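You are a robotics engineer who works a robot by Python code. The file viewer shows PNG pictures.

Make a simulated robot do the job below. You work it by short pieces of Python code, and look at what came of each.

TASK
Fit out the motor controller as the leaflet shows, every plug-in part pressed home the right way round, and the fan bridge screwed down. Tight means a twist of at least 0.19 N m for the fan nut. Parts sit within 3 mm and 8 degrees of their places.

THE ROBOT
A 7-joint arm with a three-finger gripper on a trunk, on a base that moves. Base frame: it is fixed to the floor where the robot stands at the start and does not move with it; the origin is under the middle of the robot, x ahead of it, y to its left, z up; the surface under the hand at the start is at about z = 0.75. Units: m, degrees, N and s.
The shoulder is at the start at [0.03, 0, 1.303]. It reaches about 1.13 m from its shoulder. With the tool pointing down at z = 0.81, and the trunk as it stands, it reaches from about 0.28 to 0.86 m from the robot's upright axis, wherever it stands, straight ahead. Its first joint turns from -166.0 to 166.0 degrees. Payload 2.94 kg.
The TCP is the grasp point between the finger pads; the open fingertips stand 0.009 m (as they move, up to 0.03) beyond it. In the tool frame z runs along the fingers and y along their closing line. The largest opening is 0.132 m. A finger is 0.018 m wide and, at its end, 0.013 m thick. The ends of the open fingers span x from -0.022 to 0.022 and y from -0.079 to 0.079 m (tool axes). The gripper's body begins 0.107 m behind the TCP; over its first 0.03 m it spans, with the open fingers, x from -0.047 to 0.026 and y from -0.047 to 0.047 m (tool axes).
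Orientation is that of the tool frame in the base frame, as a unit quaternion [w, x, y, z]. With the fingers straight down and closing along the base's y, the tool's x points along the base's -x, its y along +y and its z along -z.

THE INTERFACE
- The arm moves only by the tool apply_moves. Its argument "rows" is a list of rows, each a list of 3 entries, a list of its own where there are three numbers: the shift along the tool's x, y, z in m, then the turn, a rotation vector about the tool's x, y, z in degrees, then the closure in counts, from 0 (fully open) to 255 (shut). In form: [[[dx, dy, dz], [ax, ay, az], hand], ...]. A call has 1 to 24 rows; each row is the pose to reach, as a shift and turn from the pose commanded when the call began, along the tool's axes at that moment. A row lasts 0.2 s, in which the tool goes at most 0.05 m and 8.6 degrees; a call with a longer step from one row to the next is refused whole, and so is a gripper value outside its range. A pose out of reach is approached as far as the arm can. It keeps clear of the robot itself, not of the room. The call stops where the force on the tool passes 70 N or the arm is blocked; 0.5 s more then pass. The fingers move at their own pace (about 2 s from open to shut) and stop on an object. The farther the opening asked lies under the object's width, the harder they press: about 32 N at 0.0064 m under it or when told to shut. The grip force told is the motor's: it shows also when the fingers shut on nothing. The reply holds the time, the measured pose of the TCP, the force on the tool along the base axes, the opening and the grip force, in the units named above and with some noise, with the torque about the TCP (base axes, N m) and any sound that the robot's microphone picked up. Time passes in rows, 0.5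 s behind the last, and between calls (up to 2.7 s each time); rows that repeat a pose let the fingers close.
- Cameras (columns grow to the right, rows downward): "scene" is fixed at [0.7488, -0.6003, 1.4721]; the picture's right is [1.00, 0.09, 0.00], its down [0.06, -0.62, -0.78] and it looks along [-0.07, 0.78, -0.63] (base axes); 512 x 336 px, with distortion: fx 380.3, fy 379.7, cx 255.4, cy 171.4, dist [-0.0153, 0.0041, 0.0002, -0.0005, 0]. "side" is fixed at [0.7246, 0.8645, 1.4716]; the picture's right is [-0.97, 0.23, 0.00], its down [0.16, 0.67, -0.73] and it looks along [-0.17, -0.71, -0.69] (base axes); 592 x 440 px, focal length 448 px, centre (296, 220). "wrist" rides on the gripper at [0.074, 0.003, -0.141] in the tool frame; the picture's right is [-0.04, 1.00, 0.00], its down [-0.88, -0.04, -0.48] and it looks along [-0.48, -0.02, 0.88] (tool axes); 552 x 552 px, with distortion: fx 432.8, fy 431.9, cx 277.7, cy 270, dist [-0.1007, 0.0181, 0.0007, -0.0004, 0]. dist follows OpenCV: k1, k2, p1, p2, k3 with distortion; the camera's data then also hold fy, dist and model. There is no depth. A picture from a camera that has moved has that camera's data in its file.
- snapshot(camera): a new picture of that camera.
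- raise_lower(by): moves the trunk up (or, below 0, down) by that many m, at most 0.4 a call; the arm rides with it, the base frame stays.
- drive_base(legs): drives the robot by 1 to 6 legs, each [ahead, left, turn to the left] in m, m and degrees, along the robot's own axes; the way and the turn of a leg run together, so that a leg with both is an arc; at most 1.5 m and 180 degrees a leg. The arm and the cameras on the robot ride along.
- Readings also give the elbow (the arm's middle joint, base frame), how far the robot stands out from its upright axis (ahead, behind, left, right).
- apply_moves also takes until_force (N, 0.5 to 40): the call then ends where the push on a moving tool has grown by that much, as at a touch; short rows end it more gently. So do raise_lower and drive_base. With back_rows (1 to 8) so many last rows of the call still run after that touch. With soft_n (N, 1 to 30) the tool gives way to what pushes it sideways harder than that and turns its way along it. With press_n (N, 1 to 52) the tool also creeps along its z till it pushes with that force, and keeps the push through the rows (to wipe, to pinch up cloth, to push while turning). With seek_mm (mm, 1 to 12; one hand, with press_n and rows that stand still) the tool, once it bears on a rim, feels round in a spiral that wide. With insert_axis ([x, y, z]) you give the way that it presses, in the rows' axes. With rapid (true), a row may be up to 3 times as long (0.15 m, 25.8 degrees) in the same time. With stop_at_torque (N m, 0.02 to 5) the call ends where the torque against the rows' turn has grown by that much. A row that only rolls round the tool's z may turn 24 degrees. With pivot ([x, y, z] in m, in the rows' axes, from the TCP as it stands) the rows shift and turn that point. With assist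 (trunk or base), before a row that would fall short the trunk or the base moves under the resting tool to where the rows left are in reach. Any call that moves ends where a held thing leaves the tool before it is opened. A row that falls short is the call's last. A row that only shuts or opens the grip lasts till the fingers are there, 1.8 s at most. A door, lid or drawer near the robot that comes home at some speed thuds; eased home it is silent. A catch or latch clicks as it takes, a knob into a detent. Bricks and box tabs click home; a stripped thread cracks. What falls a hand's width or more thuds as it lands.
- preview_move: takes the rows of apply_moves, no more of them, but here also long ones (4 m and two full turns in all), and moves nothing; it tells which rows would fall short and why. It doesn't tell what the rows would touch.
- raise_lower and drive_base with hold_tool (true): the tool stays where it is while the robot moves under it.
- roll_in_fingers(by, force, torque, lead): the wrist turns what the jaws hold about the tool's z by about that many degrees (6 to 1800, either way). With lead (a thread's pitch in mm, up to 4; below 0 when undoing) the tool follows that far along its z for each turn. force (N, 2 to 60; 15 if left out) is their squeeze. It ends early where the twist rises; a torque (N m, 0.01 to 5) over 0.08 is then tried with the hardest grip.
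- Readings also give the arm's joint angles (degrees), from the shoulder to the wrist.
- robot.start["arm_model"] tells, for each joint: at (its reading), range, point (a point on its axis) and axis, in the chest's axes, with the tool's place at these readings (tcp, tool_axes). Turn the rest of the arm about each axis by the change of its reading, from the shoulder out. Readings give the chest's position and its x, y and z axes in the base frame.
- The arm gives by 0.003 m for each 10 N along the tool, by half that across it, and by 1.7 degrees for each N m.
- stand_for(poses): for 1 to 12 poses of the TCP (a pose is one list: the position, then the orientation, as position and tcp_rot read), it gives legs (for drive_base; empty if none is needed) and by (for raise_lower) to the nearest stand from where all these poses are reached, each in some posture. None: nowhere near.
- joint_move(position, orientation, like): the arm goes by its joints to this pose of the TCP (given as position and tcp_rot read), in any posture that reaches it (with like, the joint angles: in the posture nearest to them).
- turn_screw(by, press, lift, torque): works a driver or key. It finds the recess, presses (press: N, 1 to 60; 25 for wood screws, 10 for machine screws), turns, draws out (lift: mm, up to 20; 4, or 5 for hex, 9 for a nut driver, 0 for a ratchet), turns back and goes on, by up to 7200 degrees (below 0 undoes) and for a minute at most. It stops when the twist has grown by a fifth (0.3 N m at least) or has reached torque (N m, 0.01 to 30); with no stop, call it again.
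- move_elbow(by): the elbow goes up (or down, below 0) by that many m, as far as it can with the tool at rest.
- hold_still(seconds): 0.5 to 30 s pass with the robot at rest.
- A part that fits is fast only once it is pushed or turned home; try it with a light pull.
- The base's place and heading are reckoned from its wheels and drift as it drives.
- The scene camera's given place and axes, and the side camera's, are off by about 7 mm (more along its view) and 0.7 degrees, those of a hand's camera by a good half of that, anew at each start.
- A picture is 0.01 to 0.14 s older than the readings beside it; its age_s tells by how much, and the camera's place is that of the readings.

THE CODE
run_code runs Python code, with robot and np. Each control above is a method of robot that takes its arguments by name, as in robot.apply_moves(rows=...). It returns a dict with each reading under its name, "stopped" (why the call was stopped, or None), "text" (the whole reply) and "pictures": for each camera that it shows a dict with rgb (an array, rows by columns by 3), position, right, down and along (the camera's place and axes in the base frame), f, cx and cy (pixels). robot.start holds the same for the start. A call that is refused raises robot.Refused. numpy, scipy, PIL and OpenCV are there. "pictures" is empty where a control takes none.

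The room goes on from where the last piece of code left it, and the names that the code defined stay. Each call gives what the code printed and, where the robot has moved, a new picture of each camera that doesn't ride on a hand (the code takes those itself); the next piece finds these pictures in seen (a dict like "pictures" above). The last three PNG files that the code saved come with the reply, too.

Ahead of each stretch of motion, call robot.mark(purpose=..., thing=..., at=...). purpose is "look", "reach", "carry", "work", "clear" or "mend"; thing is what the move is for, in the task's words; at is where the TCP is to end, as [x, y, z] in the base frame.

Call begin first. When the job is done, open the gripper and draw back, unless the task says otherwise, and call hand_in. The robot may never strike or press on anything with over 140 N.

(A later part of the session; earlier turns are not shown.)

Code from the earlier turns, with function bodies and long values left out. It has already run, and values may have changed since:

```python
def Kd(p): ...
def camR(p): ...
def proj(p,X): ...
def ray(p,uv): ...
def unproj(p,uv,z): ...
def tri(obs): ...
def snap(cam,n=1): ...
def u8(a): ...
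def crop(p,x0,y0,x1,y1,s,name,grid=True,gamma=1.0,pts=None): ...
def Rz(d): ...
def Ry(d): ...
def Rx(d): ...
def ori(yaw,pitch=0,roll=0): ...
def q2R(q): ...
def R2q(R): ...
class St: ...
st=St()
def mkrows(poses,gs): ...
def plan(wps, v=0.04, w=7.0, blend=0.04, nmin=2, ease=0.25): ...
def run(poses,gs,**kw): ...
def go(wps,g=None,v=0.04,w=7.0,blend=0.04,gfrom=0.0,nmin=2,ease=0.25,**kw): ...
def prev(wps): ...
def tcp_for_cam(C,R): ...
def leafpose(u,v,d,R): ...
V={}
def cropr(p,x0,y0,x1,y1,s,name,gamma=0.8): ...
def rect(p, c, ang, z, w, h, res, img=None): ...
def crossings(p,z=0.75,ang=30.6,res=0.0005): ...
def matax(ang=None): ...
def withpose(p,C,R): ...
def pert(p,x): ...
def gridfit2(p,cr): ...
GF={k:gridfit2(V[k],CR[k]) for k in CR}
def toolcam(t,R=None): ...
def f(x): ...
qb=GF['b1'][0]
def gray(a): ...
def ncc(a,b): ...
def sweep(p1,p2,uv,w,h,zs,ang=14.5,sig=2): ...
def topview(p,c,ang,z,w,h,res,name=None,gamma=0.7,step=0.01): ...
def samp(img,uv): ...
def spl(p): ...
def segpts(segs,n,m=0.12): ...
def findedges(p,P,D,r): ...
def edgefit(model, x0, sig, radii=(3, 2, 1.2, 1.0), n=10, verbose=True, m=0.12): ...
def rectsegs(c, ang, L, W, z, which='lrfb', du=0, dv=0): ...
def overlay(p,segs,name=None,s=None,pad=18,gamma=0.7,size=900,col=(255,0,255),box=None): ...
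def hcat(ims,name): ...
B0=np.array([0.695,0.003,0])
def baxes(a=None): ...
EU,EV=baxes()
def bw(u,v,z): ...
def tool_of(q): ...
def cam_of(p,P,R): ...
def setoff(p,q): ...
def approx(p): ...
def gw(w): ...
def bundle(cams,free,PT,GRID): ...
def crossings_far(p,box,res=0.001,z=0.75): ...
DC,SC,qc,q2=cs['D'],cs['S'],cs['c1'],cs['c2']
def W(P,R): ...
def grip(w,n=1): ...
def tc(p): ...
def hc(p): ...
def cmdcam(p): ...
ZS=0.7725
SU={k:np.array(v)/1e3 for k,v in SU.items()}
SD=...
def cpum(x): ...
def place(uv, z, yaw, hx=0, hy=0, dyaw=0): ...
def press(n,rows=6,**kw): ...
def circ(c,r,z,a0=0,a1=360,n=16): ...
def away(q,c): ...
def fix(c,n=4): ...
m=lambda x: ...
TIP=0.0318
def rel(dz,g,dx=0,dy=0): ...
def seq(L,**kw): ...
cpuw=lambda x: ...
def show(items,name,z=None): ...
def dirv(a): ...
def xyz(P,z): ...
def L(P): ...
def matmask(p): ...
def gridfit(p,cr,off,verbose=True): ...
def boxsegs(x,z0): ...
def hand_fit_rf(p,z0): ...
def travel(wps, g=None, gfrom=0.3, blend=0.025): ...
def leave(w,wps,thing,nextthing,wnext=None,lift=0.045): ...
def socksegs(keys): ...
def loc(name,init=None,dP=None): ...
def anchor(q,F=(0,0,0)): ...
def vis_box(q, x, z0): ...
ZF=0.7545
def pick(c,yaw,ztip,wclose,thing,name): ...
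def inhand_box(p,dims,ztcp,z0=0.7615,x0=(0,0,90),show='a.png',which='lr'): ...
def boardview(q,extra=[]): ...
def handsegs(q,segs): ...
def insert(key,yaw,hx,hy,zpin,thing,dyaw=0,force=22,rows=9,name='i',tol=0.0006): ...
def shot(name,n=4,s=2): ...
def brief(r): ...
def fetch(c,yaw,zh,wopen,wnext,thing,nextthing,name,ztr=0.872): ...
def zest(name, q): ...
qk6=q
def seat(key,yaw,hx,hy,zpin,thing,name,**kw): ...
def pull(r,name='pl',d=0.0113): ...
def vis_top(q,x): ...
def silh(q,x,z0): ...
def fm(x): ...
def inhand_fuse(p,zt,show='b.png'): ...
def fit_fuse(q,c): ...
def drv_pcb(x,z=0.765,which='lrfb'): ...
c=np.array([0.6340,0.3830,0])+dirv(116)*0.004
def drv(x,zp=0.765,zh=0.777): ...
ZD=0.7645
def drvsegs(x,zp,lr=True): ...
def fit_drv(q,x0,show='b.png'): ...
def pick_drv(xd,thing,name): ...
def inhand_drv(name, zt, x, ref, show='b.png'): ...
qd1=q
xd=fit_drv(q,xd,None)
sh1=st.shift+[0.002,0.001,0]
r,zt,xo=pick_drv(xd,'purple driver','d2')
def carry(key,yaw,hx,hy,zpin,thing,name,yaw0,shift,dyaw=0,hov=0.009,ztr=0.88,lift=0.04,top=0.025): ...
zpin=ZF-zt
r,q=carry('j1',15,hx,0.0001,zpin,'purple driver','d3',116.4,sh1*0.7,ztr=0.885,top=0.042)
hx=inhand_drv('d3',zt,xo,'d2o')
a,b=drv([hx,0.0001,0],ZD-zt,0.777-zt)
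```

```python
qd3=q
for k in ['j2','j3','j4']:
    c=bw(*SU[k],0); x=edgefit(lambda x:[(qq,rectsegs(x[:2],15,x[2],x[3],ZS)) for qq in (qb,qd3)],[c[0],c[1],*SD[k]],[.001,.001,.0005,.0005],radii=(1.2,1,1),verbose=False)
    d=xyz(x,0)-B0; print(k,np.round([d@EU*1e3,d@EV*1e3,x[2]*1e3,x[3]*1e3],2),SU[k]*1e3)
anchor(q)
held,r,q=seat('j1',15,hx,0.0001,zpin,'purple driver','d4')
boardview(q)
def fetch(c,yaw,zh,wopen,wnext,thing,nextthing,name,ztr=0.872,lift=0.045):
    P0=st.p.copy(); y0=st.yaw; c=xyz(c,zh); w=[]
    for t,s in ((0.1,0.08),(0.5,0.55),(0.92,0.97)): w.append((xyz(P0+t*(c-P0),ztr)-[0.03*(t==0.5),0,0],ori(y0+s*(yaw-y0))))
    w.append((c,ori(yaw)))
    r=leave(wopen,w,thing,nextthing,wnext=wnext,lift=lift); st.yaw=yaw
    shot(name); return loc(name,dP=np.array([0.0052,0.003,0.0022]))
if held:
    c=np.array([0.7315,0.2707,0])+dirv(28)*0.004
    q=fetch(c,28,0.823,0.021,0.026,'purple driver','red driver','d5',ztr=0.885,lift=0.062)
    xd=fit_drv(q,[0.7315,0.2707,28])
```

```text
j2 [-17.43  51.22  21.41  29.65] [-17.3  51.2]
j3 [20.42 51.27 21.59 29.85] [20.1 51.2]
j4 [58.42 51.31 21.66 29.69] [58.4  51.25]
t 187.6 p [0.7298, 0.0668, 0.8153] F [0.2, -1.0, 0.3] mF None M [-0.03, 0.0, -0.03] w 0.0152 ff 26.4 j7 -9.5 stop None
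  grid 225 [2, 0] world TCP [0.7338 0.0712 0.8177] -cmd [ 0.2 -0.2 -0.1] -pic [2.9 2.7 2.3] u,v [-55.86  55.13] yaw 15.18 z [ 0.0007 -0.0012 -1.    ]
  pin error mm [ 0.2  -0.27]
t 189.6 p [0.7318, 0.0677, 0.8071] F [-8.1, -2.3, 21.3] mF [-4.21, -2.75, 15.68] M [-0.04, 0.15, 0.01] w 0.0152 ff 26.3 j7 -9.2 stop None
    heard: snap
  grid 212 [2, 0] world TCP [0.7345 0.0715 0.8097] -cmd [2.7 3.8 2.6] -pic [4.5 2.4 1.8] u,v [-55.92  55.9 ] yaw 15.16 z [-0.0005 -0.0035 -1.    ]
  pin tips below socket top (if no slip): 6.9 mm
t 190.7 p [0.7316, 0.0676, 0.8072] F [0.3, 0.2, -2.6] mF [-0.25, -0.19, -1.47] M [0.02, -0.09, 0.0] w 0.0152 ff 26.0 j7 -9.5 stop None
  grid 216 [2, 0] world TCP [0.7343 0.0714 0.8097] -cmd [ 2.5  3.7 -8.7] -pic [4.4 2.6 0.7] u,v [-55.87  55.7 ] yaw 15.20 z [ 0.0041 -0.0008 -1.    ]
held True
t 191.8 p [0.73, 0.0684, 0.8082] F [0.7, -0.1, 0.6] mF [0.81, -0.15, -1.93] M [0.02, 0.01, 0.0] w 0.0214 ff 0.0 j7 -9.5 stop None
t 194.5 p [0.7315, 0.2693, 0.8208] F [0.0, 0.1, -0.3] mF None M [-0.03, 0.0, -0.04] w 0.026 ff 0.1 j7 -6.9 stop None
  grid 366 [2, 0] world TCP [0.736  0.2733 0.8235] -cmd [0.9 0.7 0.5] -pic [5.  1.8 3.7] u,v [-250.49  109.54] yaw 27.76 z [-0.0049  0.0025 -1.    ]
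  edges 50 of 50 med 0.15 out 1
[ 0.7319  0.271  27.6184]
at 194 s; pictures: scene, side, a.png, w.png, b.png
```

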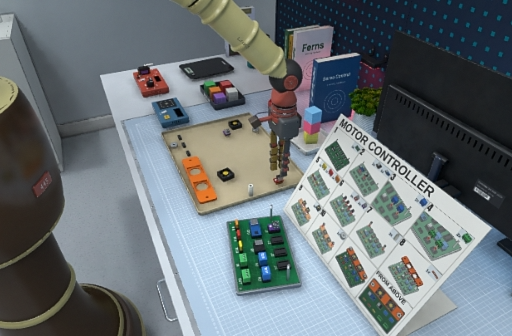

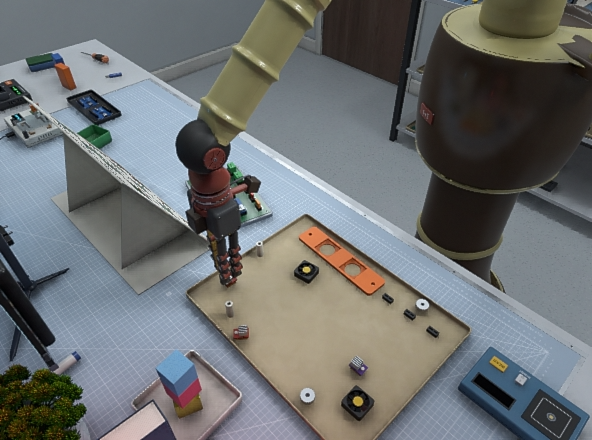

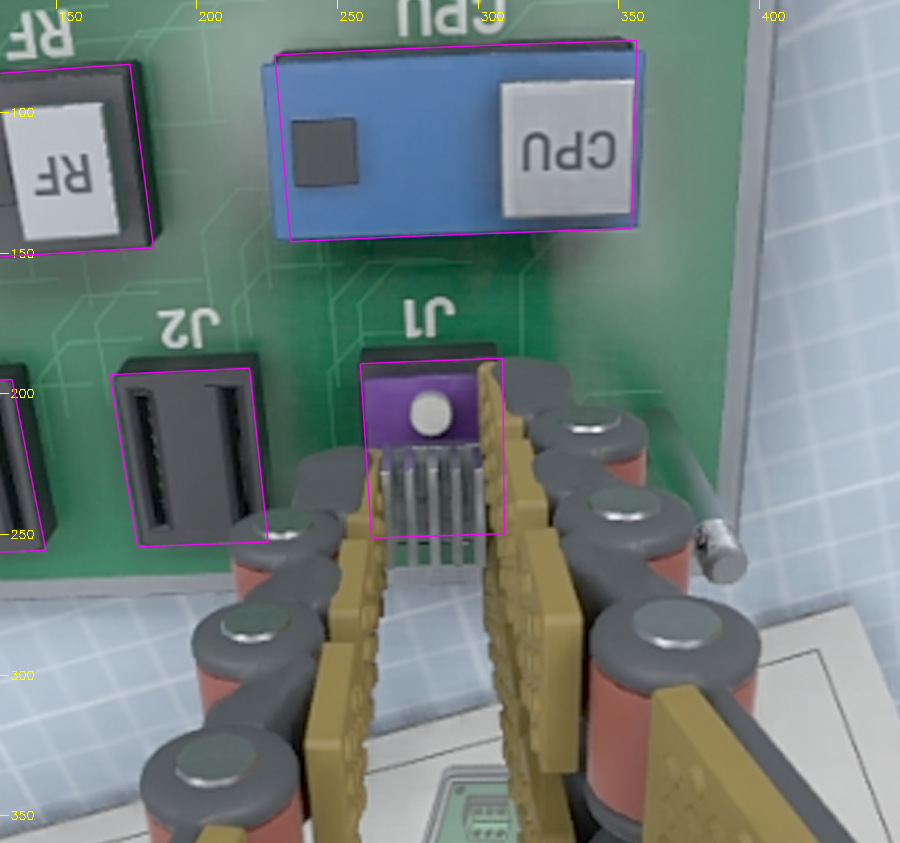

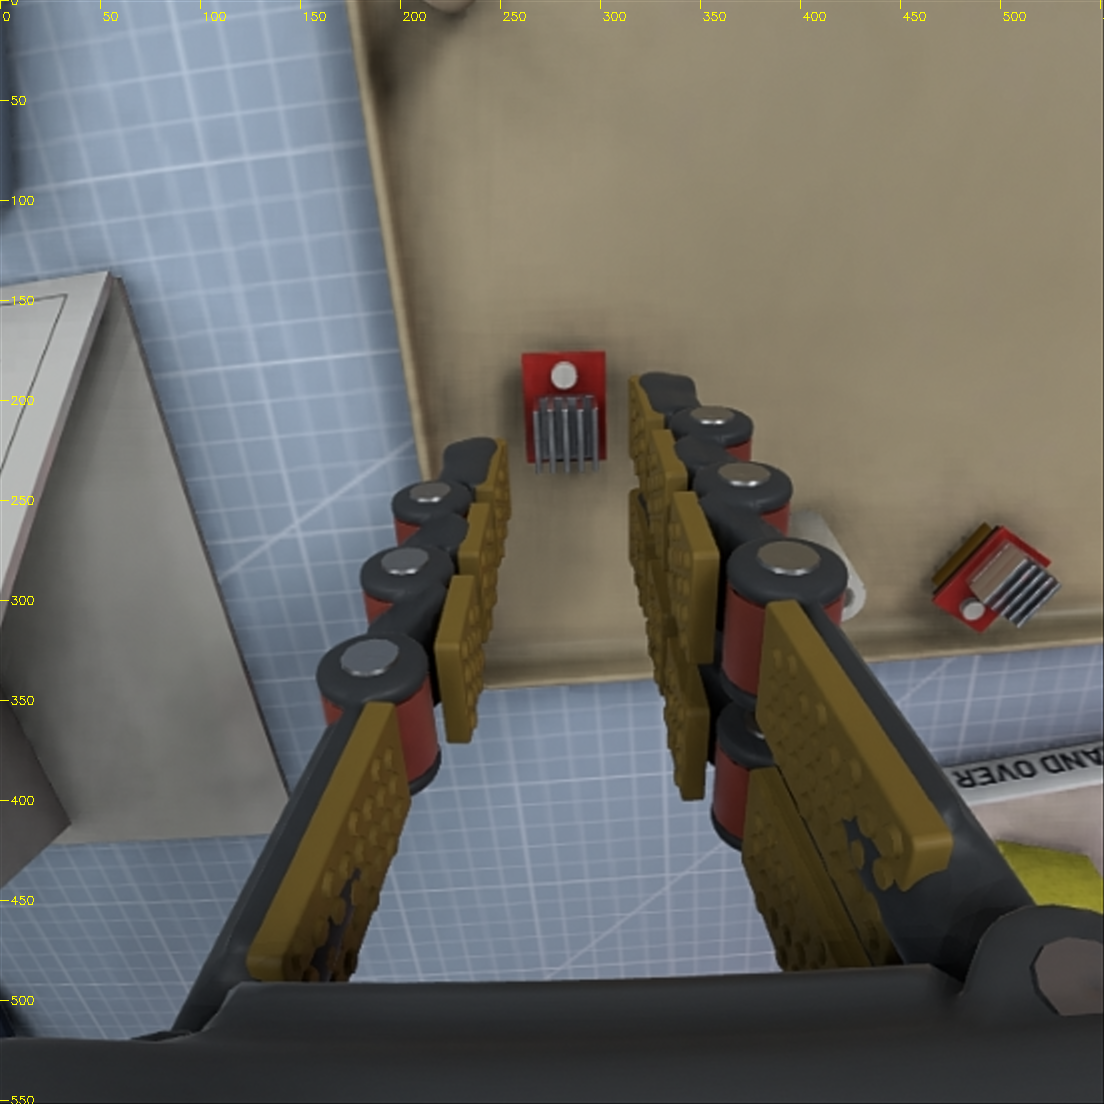

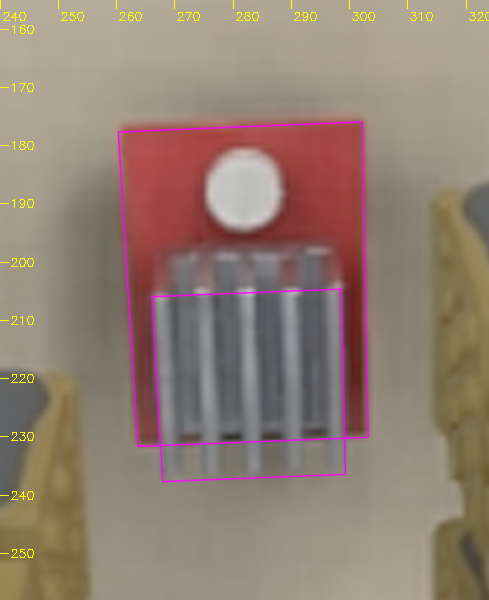

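```python
SU['j2']=np.array([-0.0174,0.0512]); SU['j3']=np.array([0.0203,0.0512])
qd5=q; anchor(q); sh1=st.shift.copy()
r,zt,xo=pick_drv(xd,'red driver','d6')
hx=inhand_drv('d6',zt,xo,'d6o',None); zpin=ZF-zt
if 0.0145<r['gripper_width']<0.016:
    r,q=carry('j2',15,hx,0.0001,zpin,'red driver','d7',xd[2],sh1*0.5,ztr=0.885,top=0.042)
    hx=inhand_drv('d7',zt,xo,'d6o')
    a,b=drv([hx,0.0001,0],ZD-zt,0.777-zt); boardview(q,handsegs(q,a+b))
```

```text
t 196.2 p [0.7326, 0.2691, 0.7957] F [0.1, 0.4, 0.7] mF None M [0.0, -0.01, -0.01] w 0.026 ff 0.0 j7 -6.7 stop None
  grid 268 [2, 0] world TCP [0.7367 0.2726 0.7977] -cmd [ 1.2 -0.2 -0.4] -pic [5.  2.3 2.1] u,v [-249.65  110.04] yaw 27.73 z [-0.0004 -0.0001 -1.    ]
  edges 49 of 50 med 0.15 out 3
  before closing [-4.969   0.7988 -0.0966]
t 197.1 p [0.7316, 0.2695, 0.7961] F [0.0, -1.0, -0.8] mF [0.06, 0.15, -0.17] M [-0.01, 0.0, 0.02] w 0.0153 ff 25.0 j7 -6.7 stop None
  in hand x mm -4.26
t 199.9 p [0.74, 0.0308, 0.8238] F [0.2, 0.6, -0.4] mF None M [-0.01, -0.01, -0.01] w 0.0153 ff 25.0 j7 -12.7 stop None
  grid 155 [2, 0] world TCP [0.7444 0.0336 0.8265] -cmd [ 0.3 -0.5  1.8] -pic [3.1 0.5 3.3] u,v [-16.77  55.59] yaw 15.29 z [ 0.0005 -0.002  -1.    ]
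  in hand x mm -4.39
at 200 s; pictures: scene, side, b.png, a.png
```

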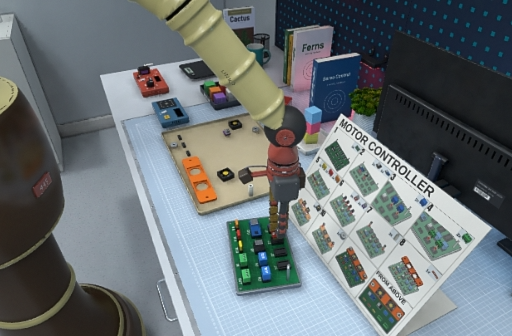

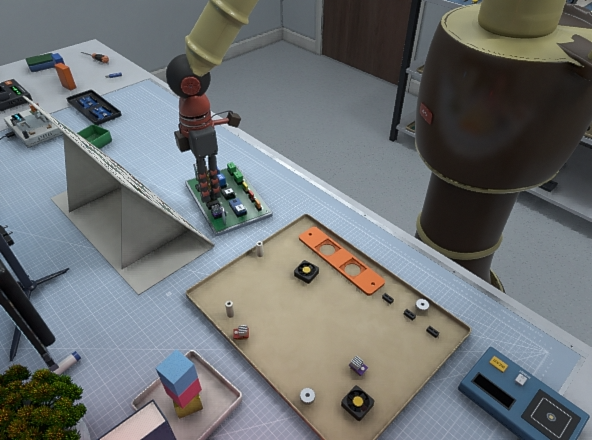

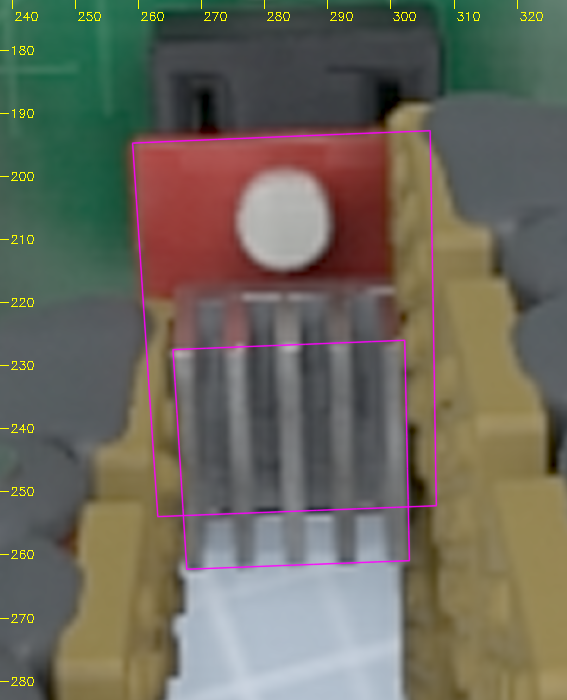

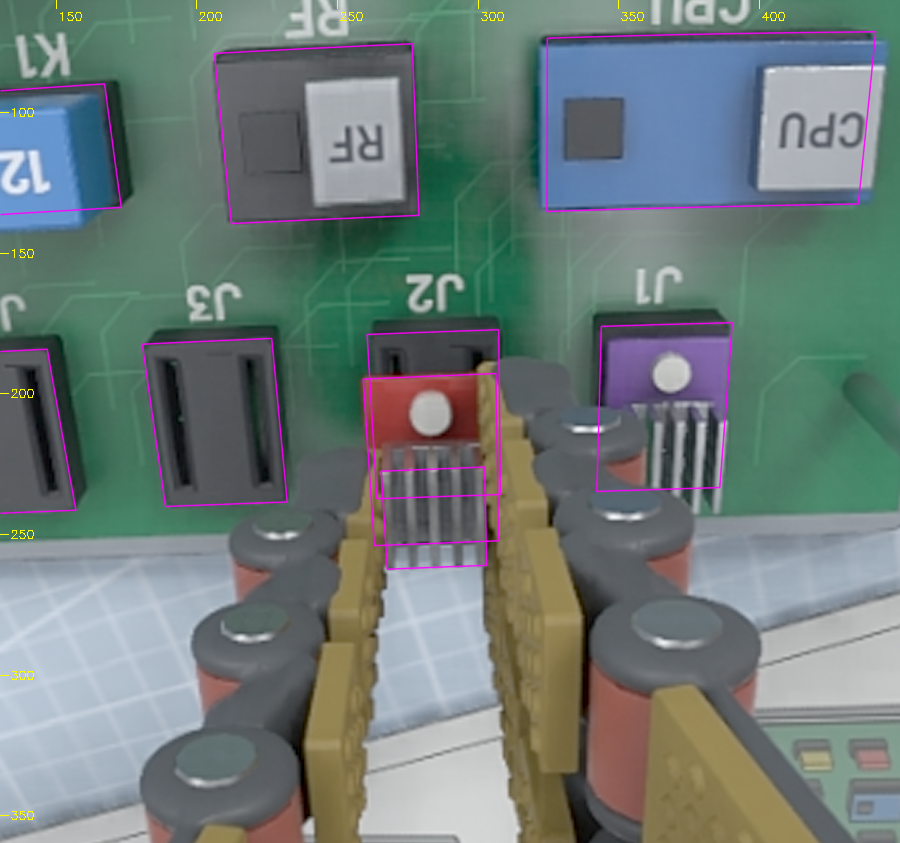

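```python
anchor(q)
held,r,q=seat('j2',15,hx,0.0001,zpin,'red driver','d8')
boardview(q)
xr2=edgefit(lambda x:[(qd1,rectsegs(x[:2],x[2],0.02,0.0277,ZD,'fb')),(qd5,rectsegs(x[:2],x[2],0.02,0.0277,ZD,'fb'))],[0.7262,0.3999,170],[.003,.003,4],radii=(3,2,1.5)); print(xr2)
print('tower top',tri([(DC,(178,366)),(SC,(312.5,110))]))
if held:
    c=xyz(xr2,0)+dirv(xr2[2])*0.004
    q=fetch(c,xr2[2],0.825,0.021,0.025,'red driver','second red driver','d9',ztr=0.885,lift=0.055)
    xd=fit_drv(q,xr2)
```

```text
t 200.9 p [0.7404, 0.03, 0.8149] F [-0.6, 0.5, 0.6] mF None M [0.03, 0.02, 0.03] w 0.0153 ff 25.4 j7 -12.2 stop None
  grid 141 [2, 0] world TCP [0.7432 0.0343 0.8171] -cmd [-1.   0.2  0.2] -pic [3.9 3.2 1.5] u,v [-17.78  54.66] yaw 14.83 z [-0.0004 -0.0013 -1.    ]
  pin error mm [-1.04  0.19]
t 202.9 p [0.7414, 0.0304, 0.8061] F [-6.7, 1.4, 23.4] mF [-4.38, 1.09, 16.27] M [0.03, 0.22, -0.01] w 0.0153 ff 25.3 j7 -12.3 stop None
    heard: snap
  grid 124 [2, 0] world TCP [0.7446 0.0346 0.8094] -cmd [3.2 4.2 3.3] -pic [3.9 1.9 1.7] u,v [-17.72  56.05] yaw 14.82 z [-0.0035 -0.0011 -1.    ]
  pin tips below socket top (if no slip): 6.3 mm
t 204.0 p [0.7412, 0.0304, 0.8062] F [2.4, 1.9, -2.7] mF [0.48, 1.8, -1.57] M [0.08, -0.06, 0.01] w 0.0153 ff 25.3 j7 -12.3 stop None
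  grid 124 [2, 0] world TCP [0.7443 0.0346 0.8095] -cmd [ 2.9  4.2 -7.9] -pic [2.7 1.7 2.3] u,v [-17.78  55.85] yaw 14.82 z [ 0.0017 -0.0006 -1.    ]
held True
  edges 40 of 40 med 0.25 out 1
[  0.726    0.3999 172.7414]
tower top (array([0.826 , 0.5036, 0.8707]), [array([-1.3,  0.2]), array([-0.6,  0.1])])
t 205.1 p [0.7407, 0.031, 0.8081] F [0.6, -0.4, -0.8] mF [1.48, 0.67, -1.53] M [-0.02, -0.02, 0.04] w 0.0213 ff 0.0 j7 -12.2 stop None
t 210.2 p [0.7182, 0.3975, 0.8244] F [0.1, 0.0, 0.2] mF None M [-0.01, 0.0, 0.03] w 0.0252 ff 0.0 j7 -143.1 stop None
  grid 113 [2, 0] world TCP [0.7247 0.4014 0.8261] -cmd [2.6 1.  1.1] -pic [6.3 4.5 2.3] u,v [-377.18  131.8 ] yaw 172.90 z [-0.0059 -0.0035 -1.    ]
  edges 49 of 50 med 0.11 out 0
[  0.7256   0.3996 172.5288]
at 210 s; pictures: scene, side, a.png, w.png, b.png
```

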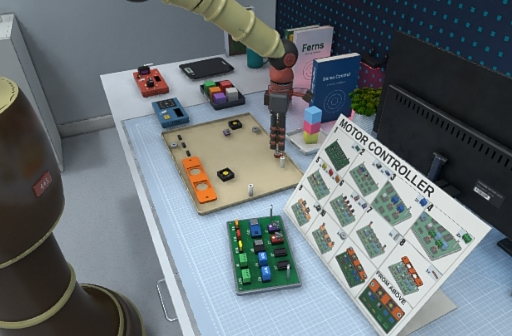

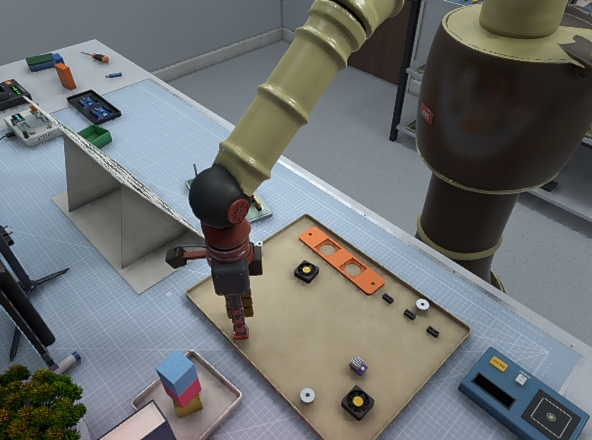

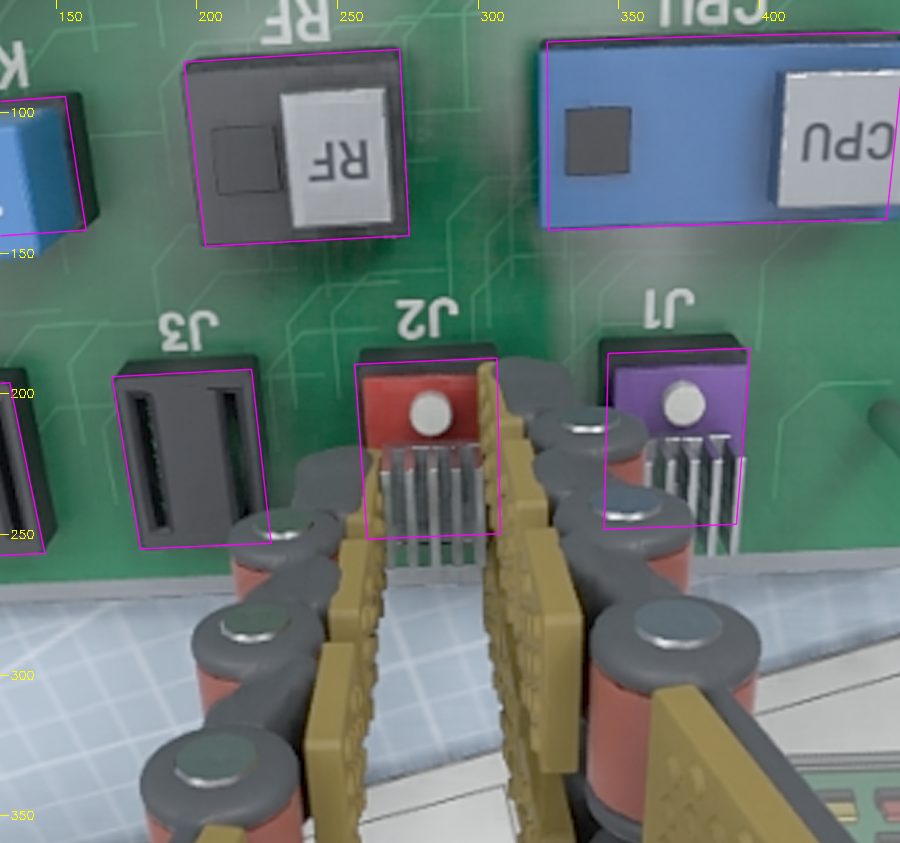

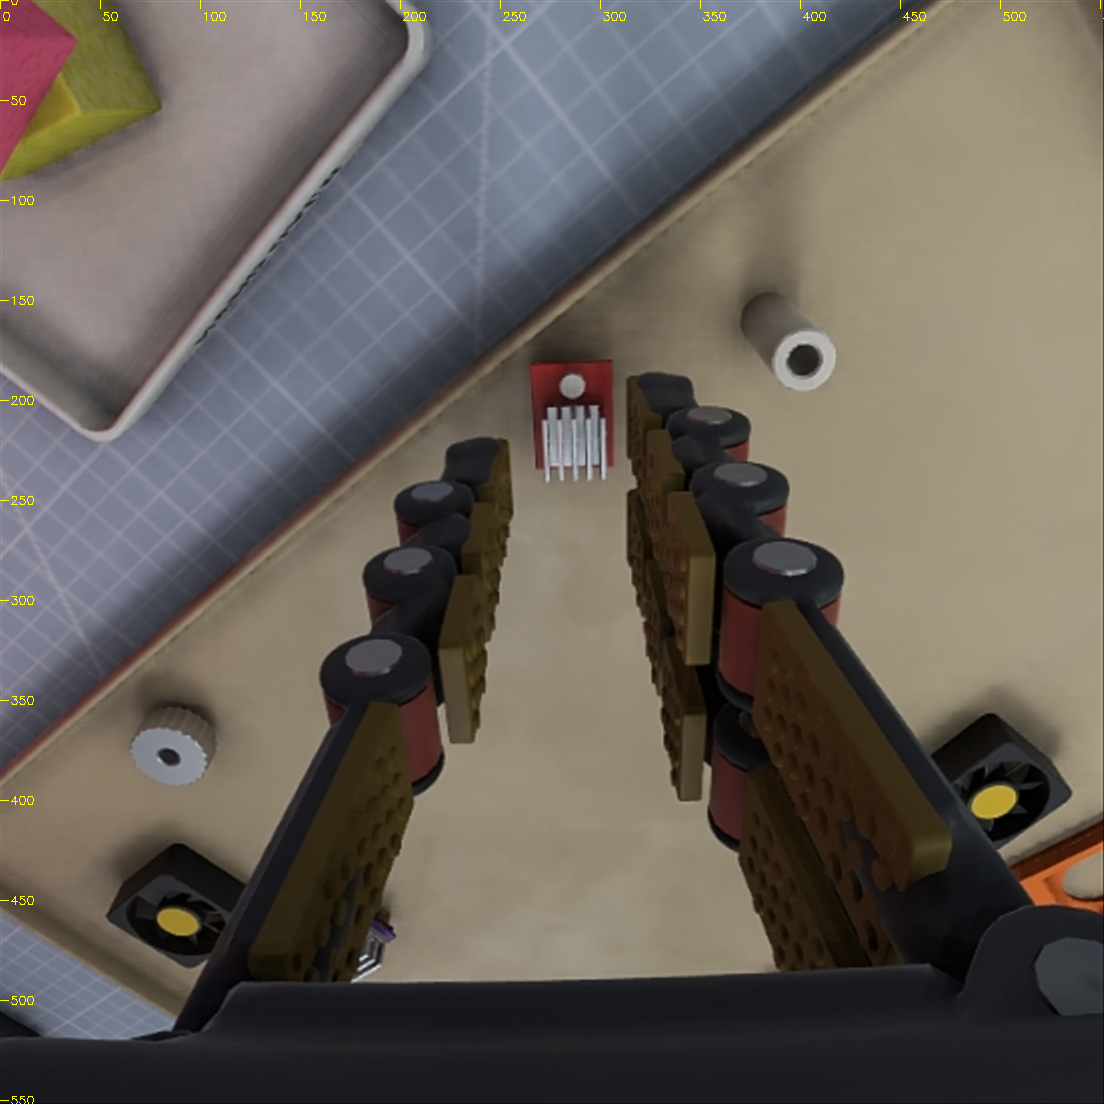

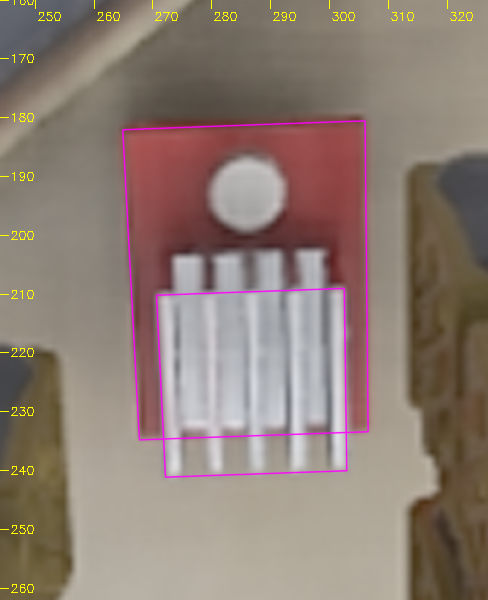

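```python
qd9=q; anchor(q); sh1=st.shift.copy()
r,zt,xo=pick_drv(xd,'second red driver','d10')
hx=inhand_drv('d10',zt,xo,'d10o',None); zpin=ZF-zt
if 0.0145<r['gripper_width']<0.016:
    r,q=carry('j3',15,hx,0.0001,zpin,'second red driver','d11',xd[2],sh1*0.7,ztr=0.885,top=0.042,lift=0.062)
    hx=inhand_drv('d11',zt,xo,'d10o')
    a,b=drv([hx,0.0001,0],ZD-zt,0.777-zt); boardview(q,handsegs(q,a+b))
```

```text
t 212.0 p [0.7152, 0.3965, 0.7953] F [0.0, 0.1, 0.2] mF None M [0.0, 0.04, -0.02] w 0.0252 ff 0.1 j7 -142.3 stop None
  grid 68 [2, 0] world TCP [0.7226 0.3997 0.7969] -cmd [ 1.  -0.4 -1.2] -pic [6.9 3.7 1.7] u,v [-376.05  129.3 ] yaw 172.42 z [ 0.0026 -0.0044 -1.    ]
  z estimates [0.7981 0.7978]
  edges 50 of 50 med 0.08 out 0
  before closing [-2.1289 -0.3023 -0.585 ]
t 212.9 p [0.7148, 0.3965, 0.795] F [-0.3, 0.6, -0.4] mF [-0.03, 0.12, 0.05] M [0.0, 0.03, -0.03] w 0.0151 ff 24.6 j7 -142.8 stop None
  in hand x mm -2.13
t 218.0 p [0.7462, -0.0069, 0.8219] F [-0.5, -0.6, -0.4] mF None M [-0.02, -0.01, 0.0] w 0.0151 ff 25.0 j7 -15.6 stop None
  grid 174 [2, 0] world TCP [ 0.7493 -0.0035  0.8245] -cmd [-2.5 -0.6 -0.4] -pic [3.6 2.  2.1] u,v [20.34 50.76] yaw 14.88 z [ 0.0057  0.001  -1.    ]
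  in hand x mm -2.66
at 218 s; pictures: scene, side, b.png, a.png
```

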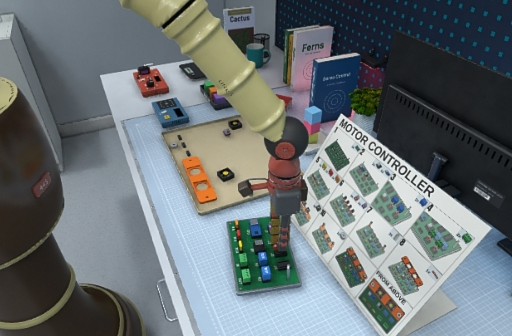

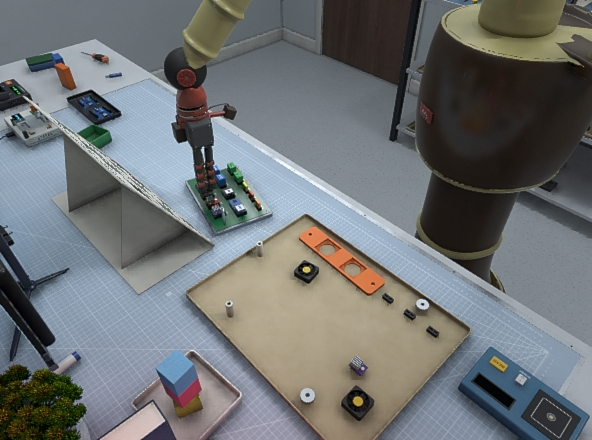

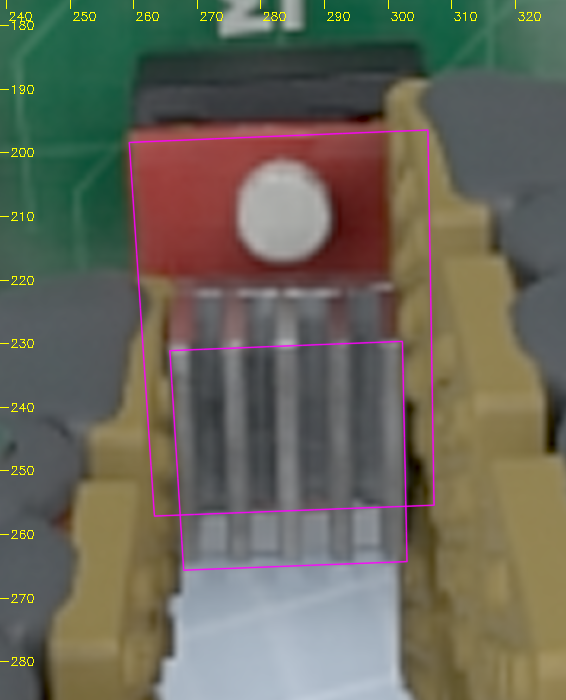

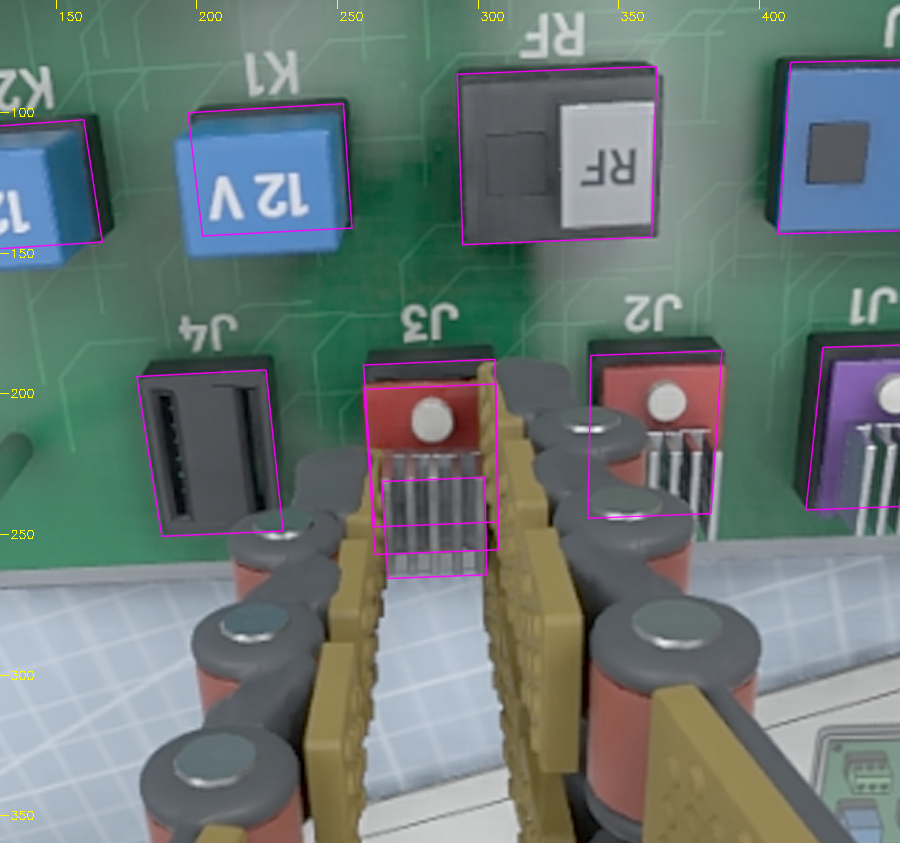

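```python
anchor(q)
held,r,q=seat('j3',15,-0.0031,0.0001,zpin,'second red driver','d12')
boardview(q)
xp2=edgefit(lambda x:[(qk6,rectsegs(x[:2],x[2],0.02,0.0277,ZD,'lrf'))],[0.5395,0.5125,-60],[.003,.003,4],radii=(4,2,1.5)); print(xp2)
if held:
    c=xyz(xp2,0)+dirv(xp2[2])*0.004
    q=fetch(c,xp2[2],0.823,0.021,0.025,'second red driver','second purple driver','d13',ztr=0.885,lift=0.055)
    xd=fit_drv(q,xp2)
```

```text
t 219.0 p [0.7505, -0.0053, 0.8147] F [-0.5, -4.9, 2.4] mF None M [-0.6, -0.15, 0.05] w 0.0151 ff 24.5 j7 -15.3 stop None
  grid 164 [2, 0] world TCP [ 0.7531 -0.0018  0.8173] -cmd [0.4 0.8 0.1] -pic [2.9 3.2 2.8] u,v [19.69 54.86] yaw 14.91 z [-0.0063 -0.0006 -1.    ]
  pin error mm [0.08 0.81]
t 220.9 p [0.7511, -0.0057, 0.8065] F [-7.3, -2.4, 21.6] mF [-4.6, -1.54, 15.8] M [-0.05, 0.12, 0.01] w 0.0151 ff 24.3 j7 -15.3 stop None
    heard: snap
  grid 145 [2, 0] world TCP [ 0.7537 -0.002   0.8088] -cmd [2.6 3.7 2.3] -pic [2.8 2.5 1.6] u,v [20.02 55.44] yaw 14.88 z [-0.0079 -0.0029 -1.    ]
  pin tips below socket top (if no slip): 7.2 mm
t 222.0 p [0.7509, -0.0057, 0.8066] F [1.6, -0.7, -2.6] mF [0.54, -2.0, -1.19] M [-0.02, -0.1, 0.05] w 0.0151 ff 24.8 j7 -15.3 stop None
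  grid 146 [2, 0] world TCP [ 0.7534 -0.0021  0.809 ] -cmd [ 2.3  3.6 -8.8] -pic [3.8 3.4 2. ] u,v [20.02 55.11] yaw 14.91 z [-0.0023 -0.0015 -1.    ]
held True
  edges 30 of 30 med 0.12 out 3
[  0.5395   0.5123 -58.1231]
t 223.0 p [0.7503, -0.0045, 0.8068] F [-0.9, 0.1, 0.4] mF [1.01, -0.77, -0.96] M [0.01, 0.0, 0.01] w 0.0212 ff 0.2 j7 -16.0 stop None
t 227.6 p [0.5381, 0.5044, 0.824] F [-0.6, 0.0, 0.9] mF None M [0.02, 0.0, 0.03] w 0.0251 ff 0.1 j7 102.7 stop None
  grid 42 [2, 0] world TCP [0.5438 0.5111 0.8252] -cmd [2.2 2.2 2.2] -pic [5.6 4.6 2.2] u,v [-529.93  -14.56] yaw -57.88 z [ 0.0054  0.0037 -1.    ]
  edges 50 of 50 med 0.12 out 1
[  0.5402   0.5118 -57.9141]
at 228 s; pictures: scene, side, a.png, w.png, b.png
```

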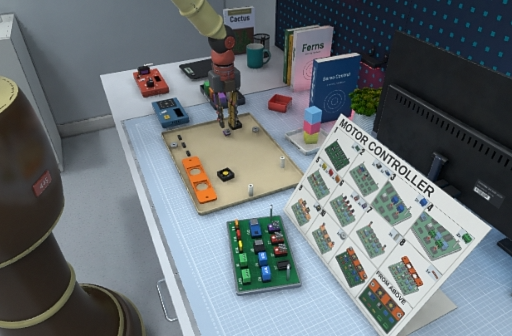

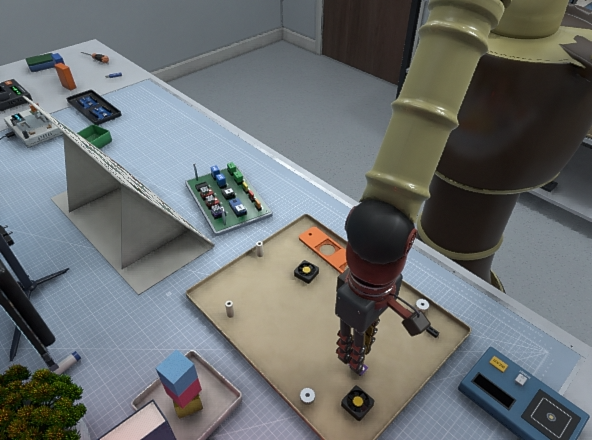

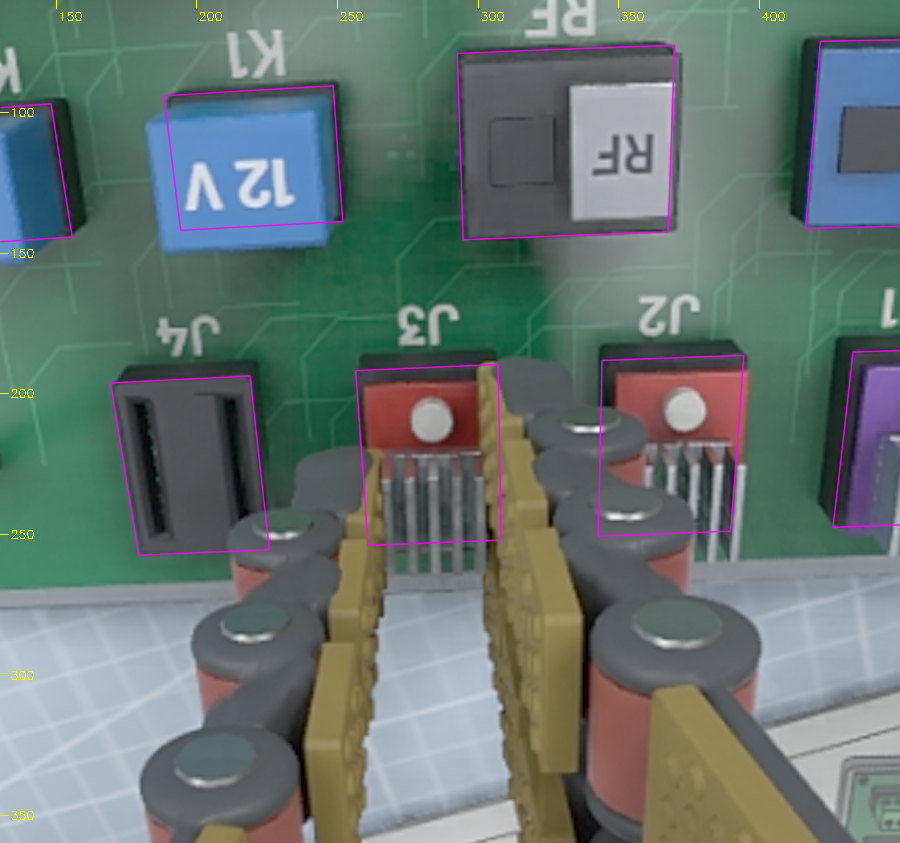

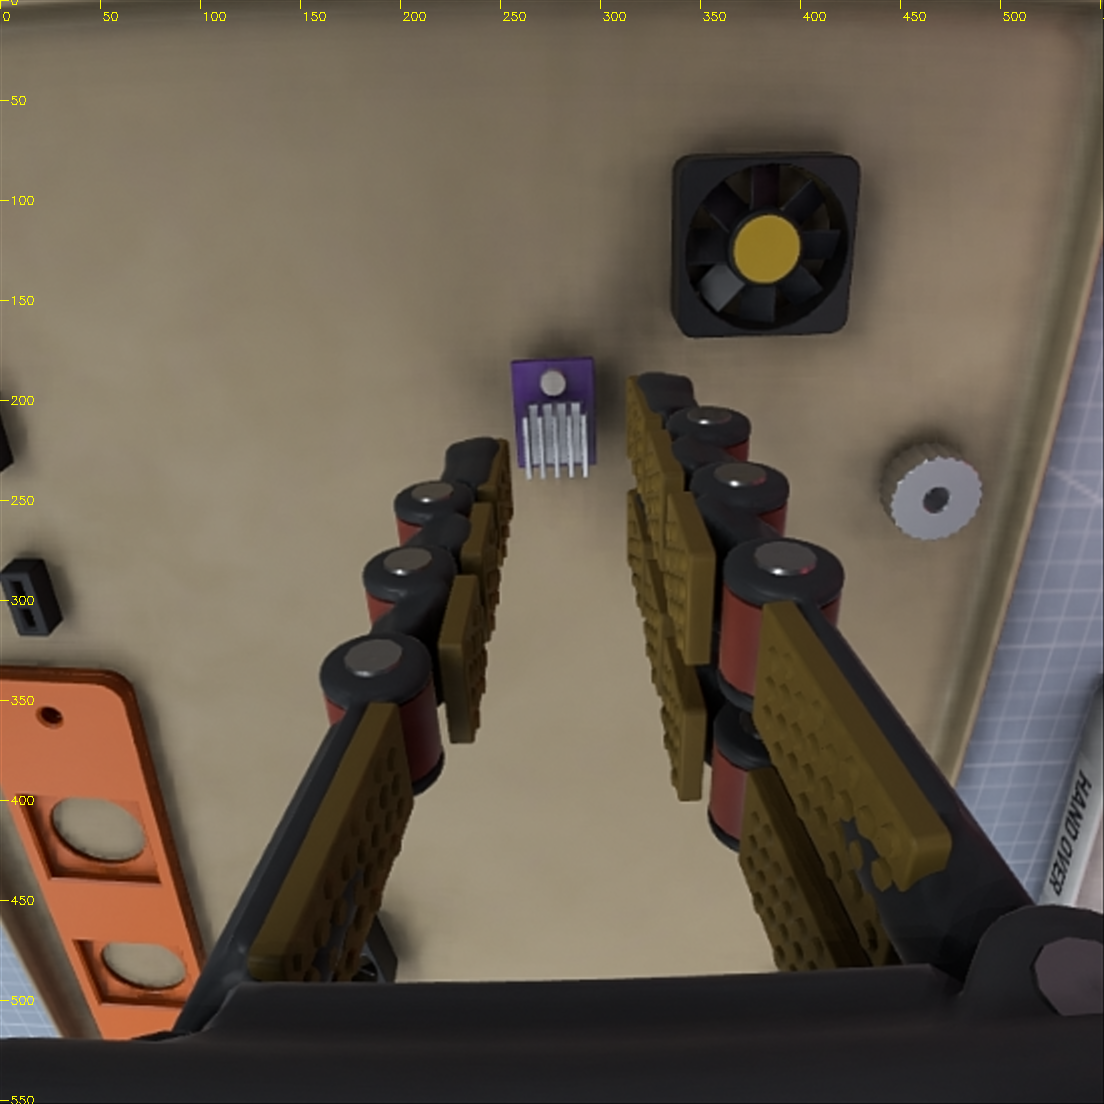

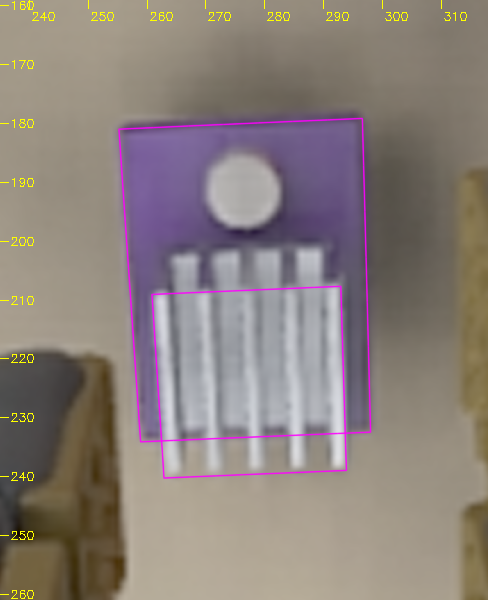

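```python
qd13=q; anchor(q); sh1=st.shift.copy()
r,zt,xo=pick_drv(xd,'second purple driver','d14')
hx=inhand_drv('d14',zt,xo,'d14o',None); zpin=ZF-zt
if 0.0145<r['gripper_width']<0.016:
    r,q=carry('j4',15,hx,0.0001,zpin,'second purple driver','d15',xd[2],sh1*0.7,ztr=0.885,top=0.042,lift=0.045)
    hx=inhand_drv('d15',zt,xo,'d14o')
    a,b=drv([hx,0.0001,0],ZD-zt,0.777-zt); boardview(q,handsegs(q,a+b))
```

```text
t 229.4 p [0.5367, 0.5038, 0.7955] F [-0.3, 0.4, -0.2] mF None M [0.0, 0.02, -0.03] w 0.0251 ff 0.1 j7 102.6 stop None
  grid 17 [2, 2] world TCP [0.5419 0.5096 0.7983] -cmd [-0.4  1.1  0.2] -pic [5.9 4.7 3.2] u,v [-528.97  -16.79] yaw -58.48 z [-0.0037  0.0044 -1.    ]
  z estimates [0.7981 0.7977]
  edges 50 of 50 med 0.09 out 2
  before closing [-3.3053 -0.1228  0.6082]
t 230.7 p [0.5366, 0.5034, 0.7959] F [-0.5, 1.0, 0.4] mF [0.01, -0.08, -0.08] M [-0.02, 0.01, 0.03] w 0.0151 ff 24.7 j7 102.6 stop None
  in hand x mm -3.41
t 235.7 p [0.7559, -0.0451, 0.8241] F [0.0, -0.8, -0.6] mF None M [-0.04, 0.01, 0.0] w 0.0151 ff 24.3 j7 -18.0 stop None
  grid 268 [2, 0] world TCP [ 0.7594 -0.0411  0.8258] -cmd [-3.5 -1.7  0.9] -pic [2.  2.1 1.4] u,v [59.24 50.79] yaw 14.55 z [-0.0035 -0.001  -1.    ]
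  in hand x mm -3.54
at 236 s; pictures: scene, side, b.png, a.png
```

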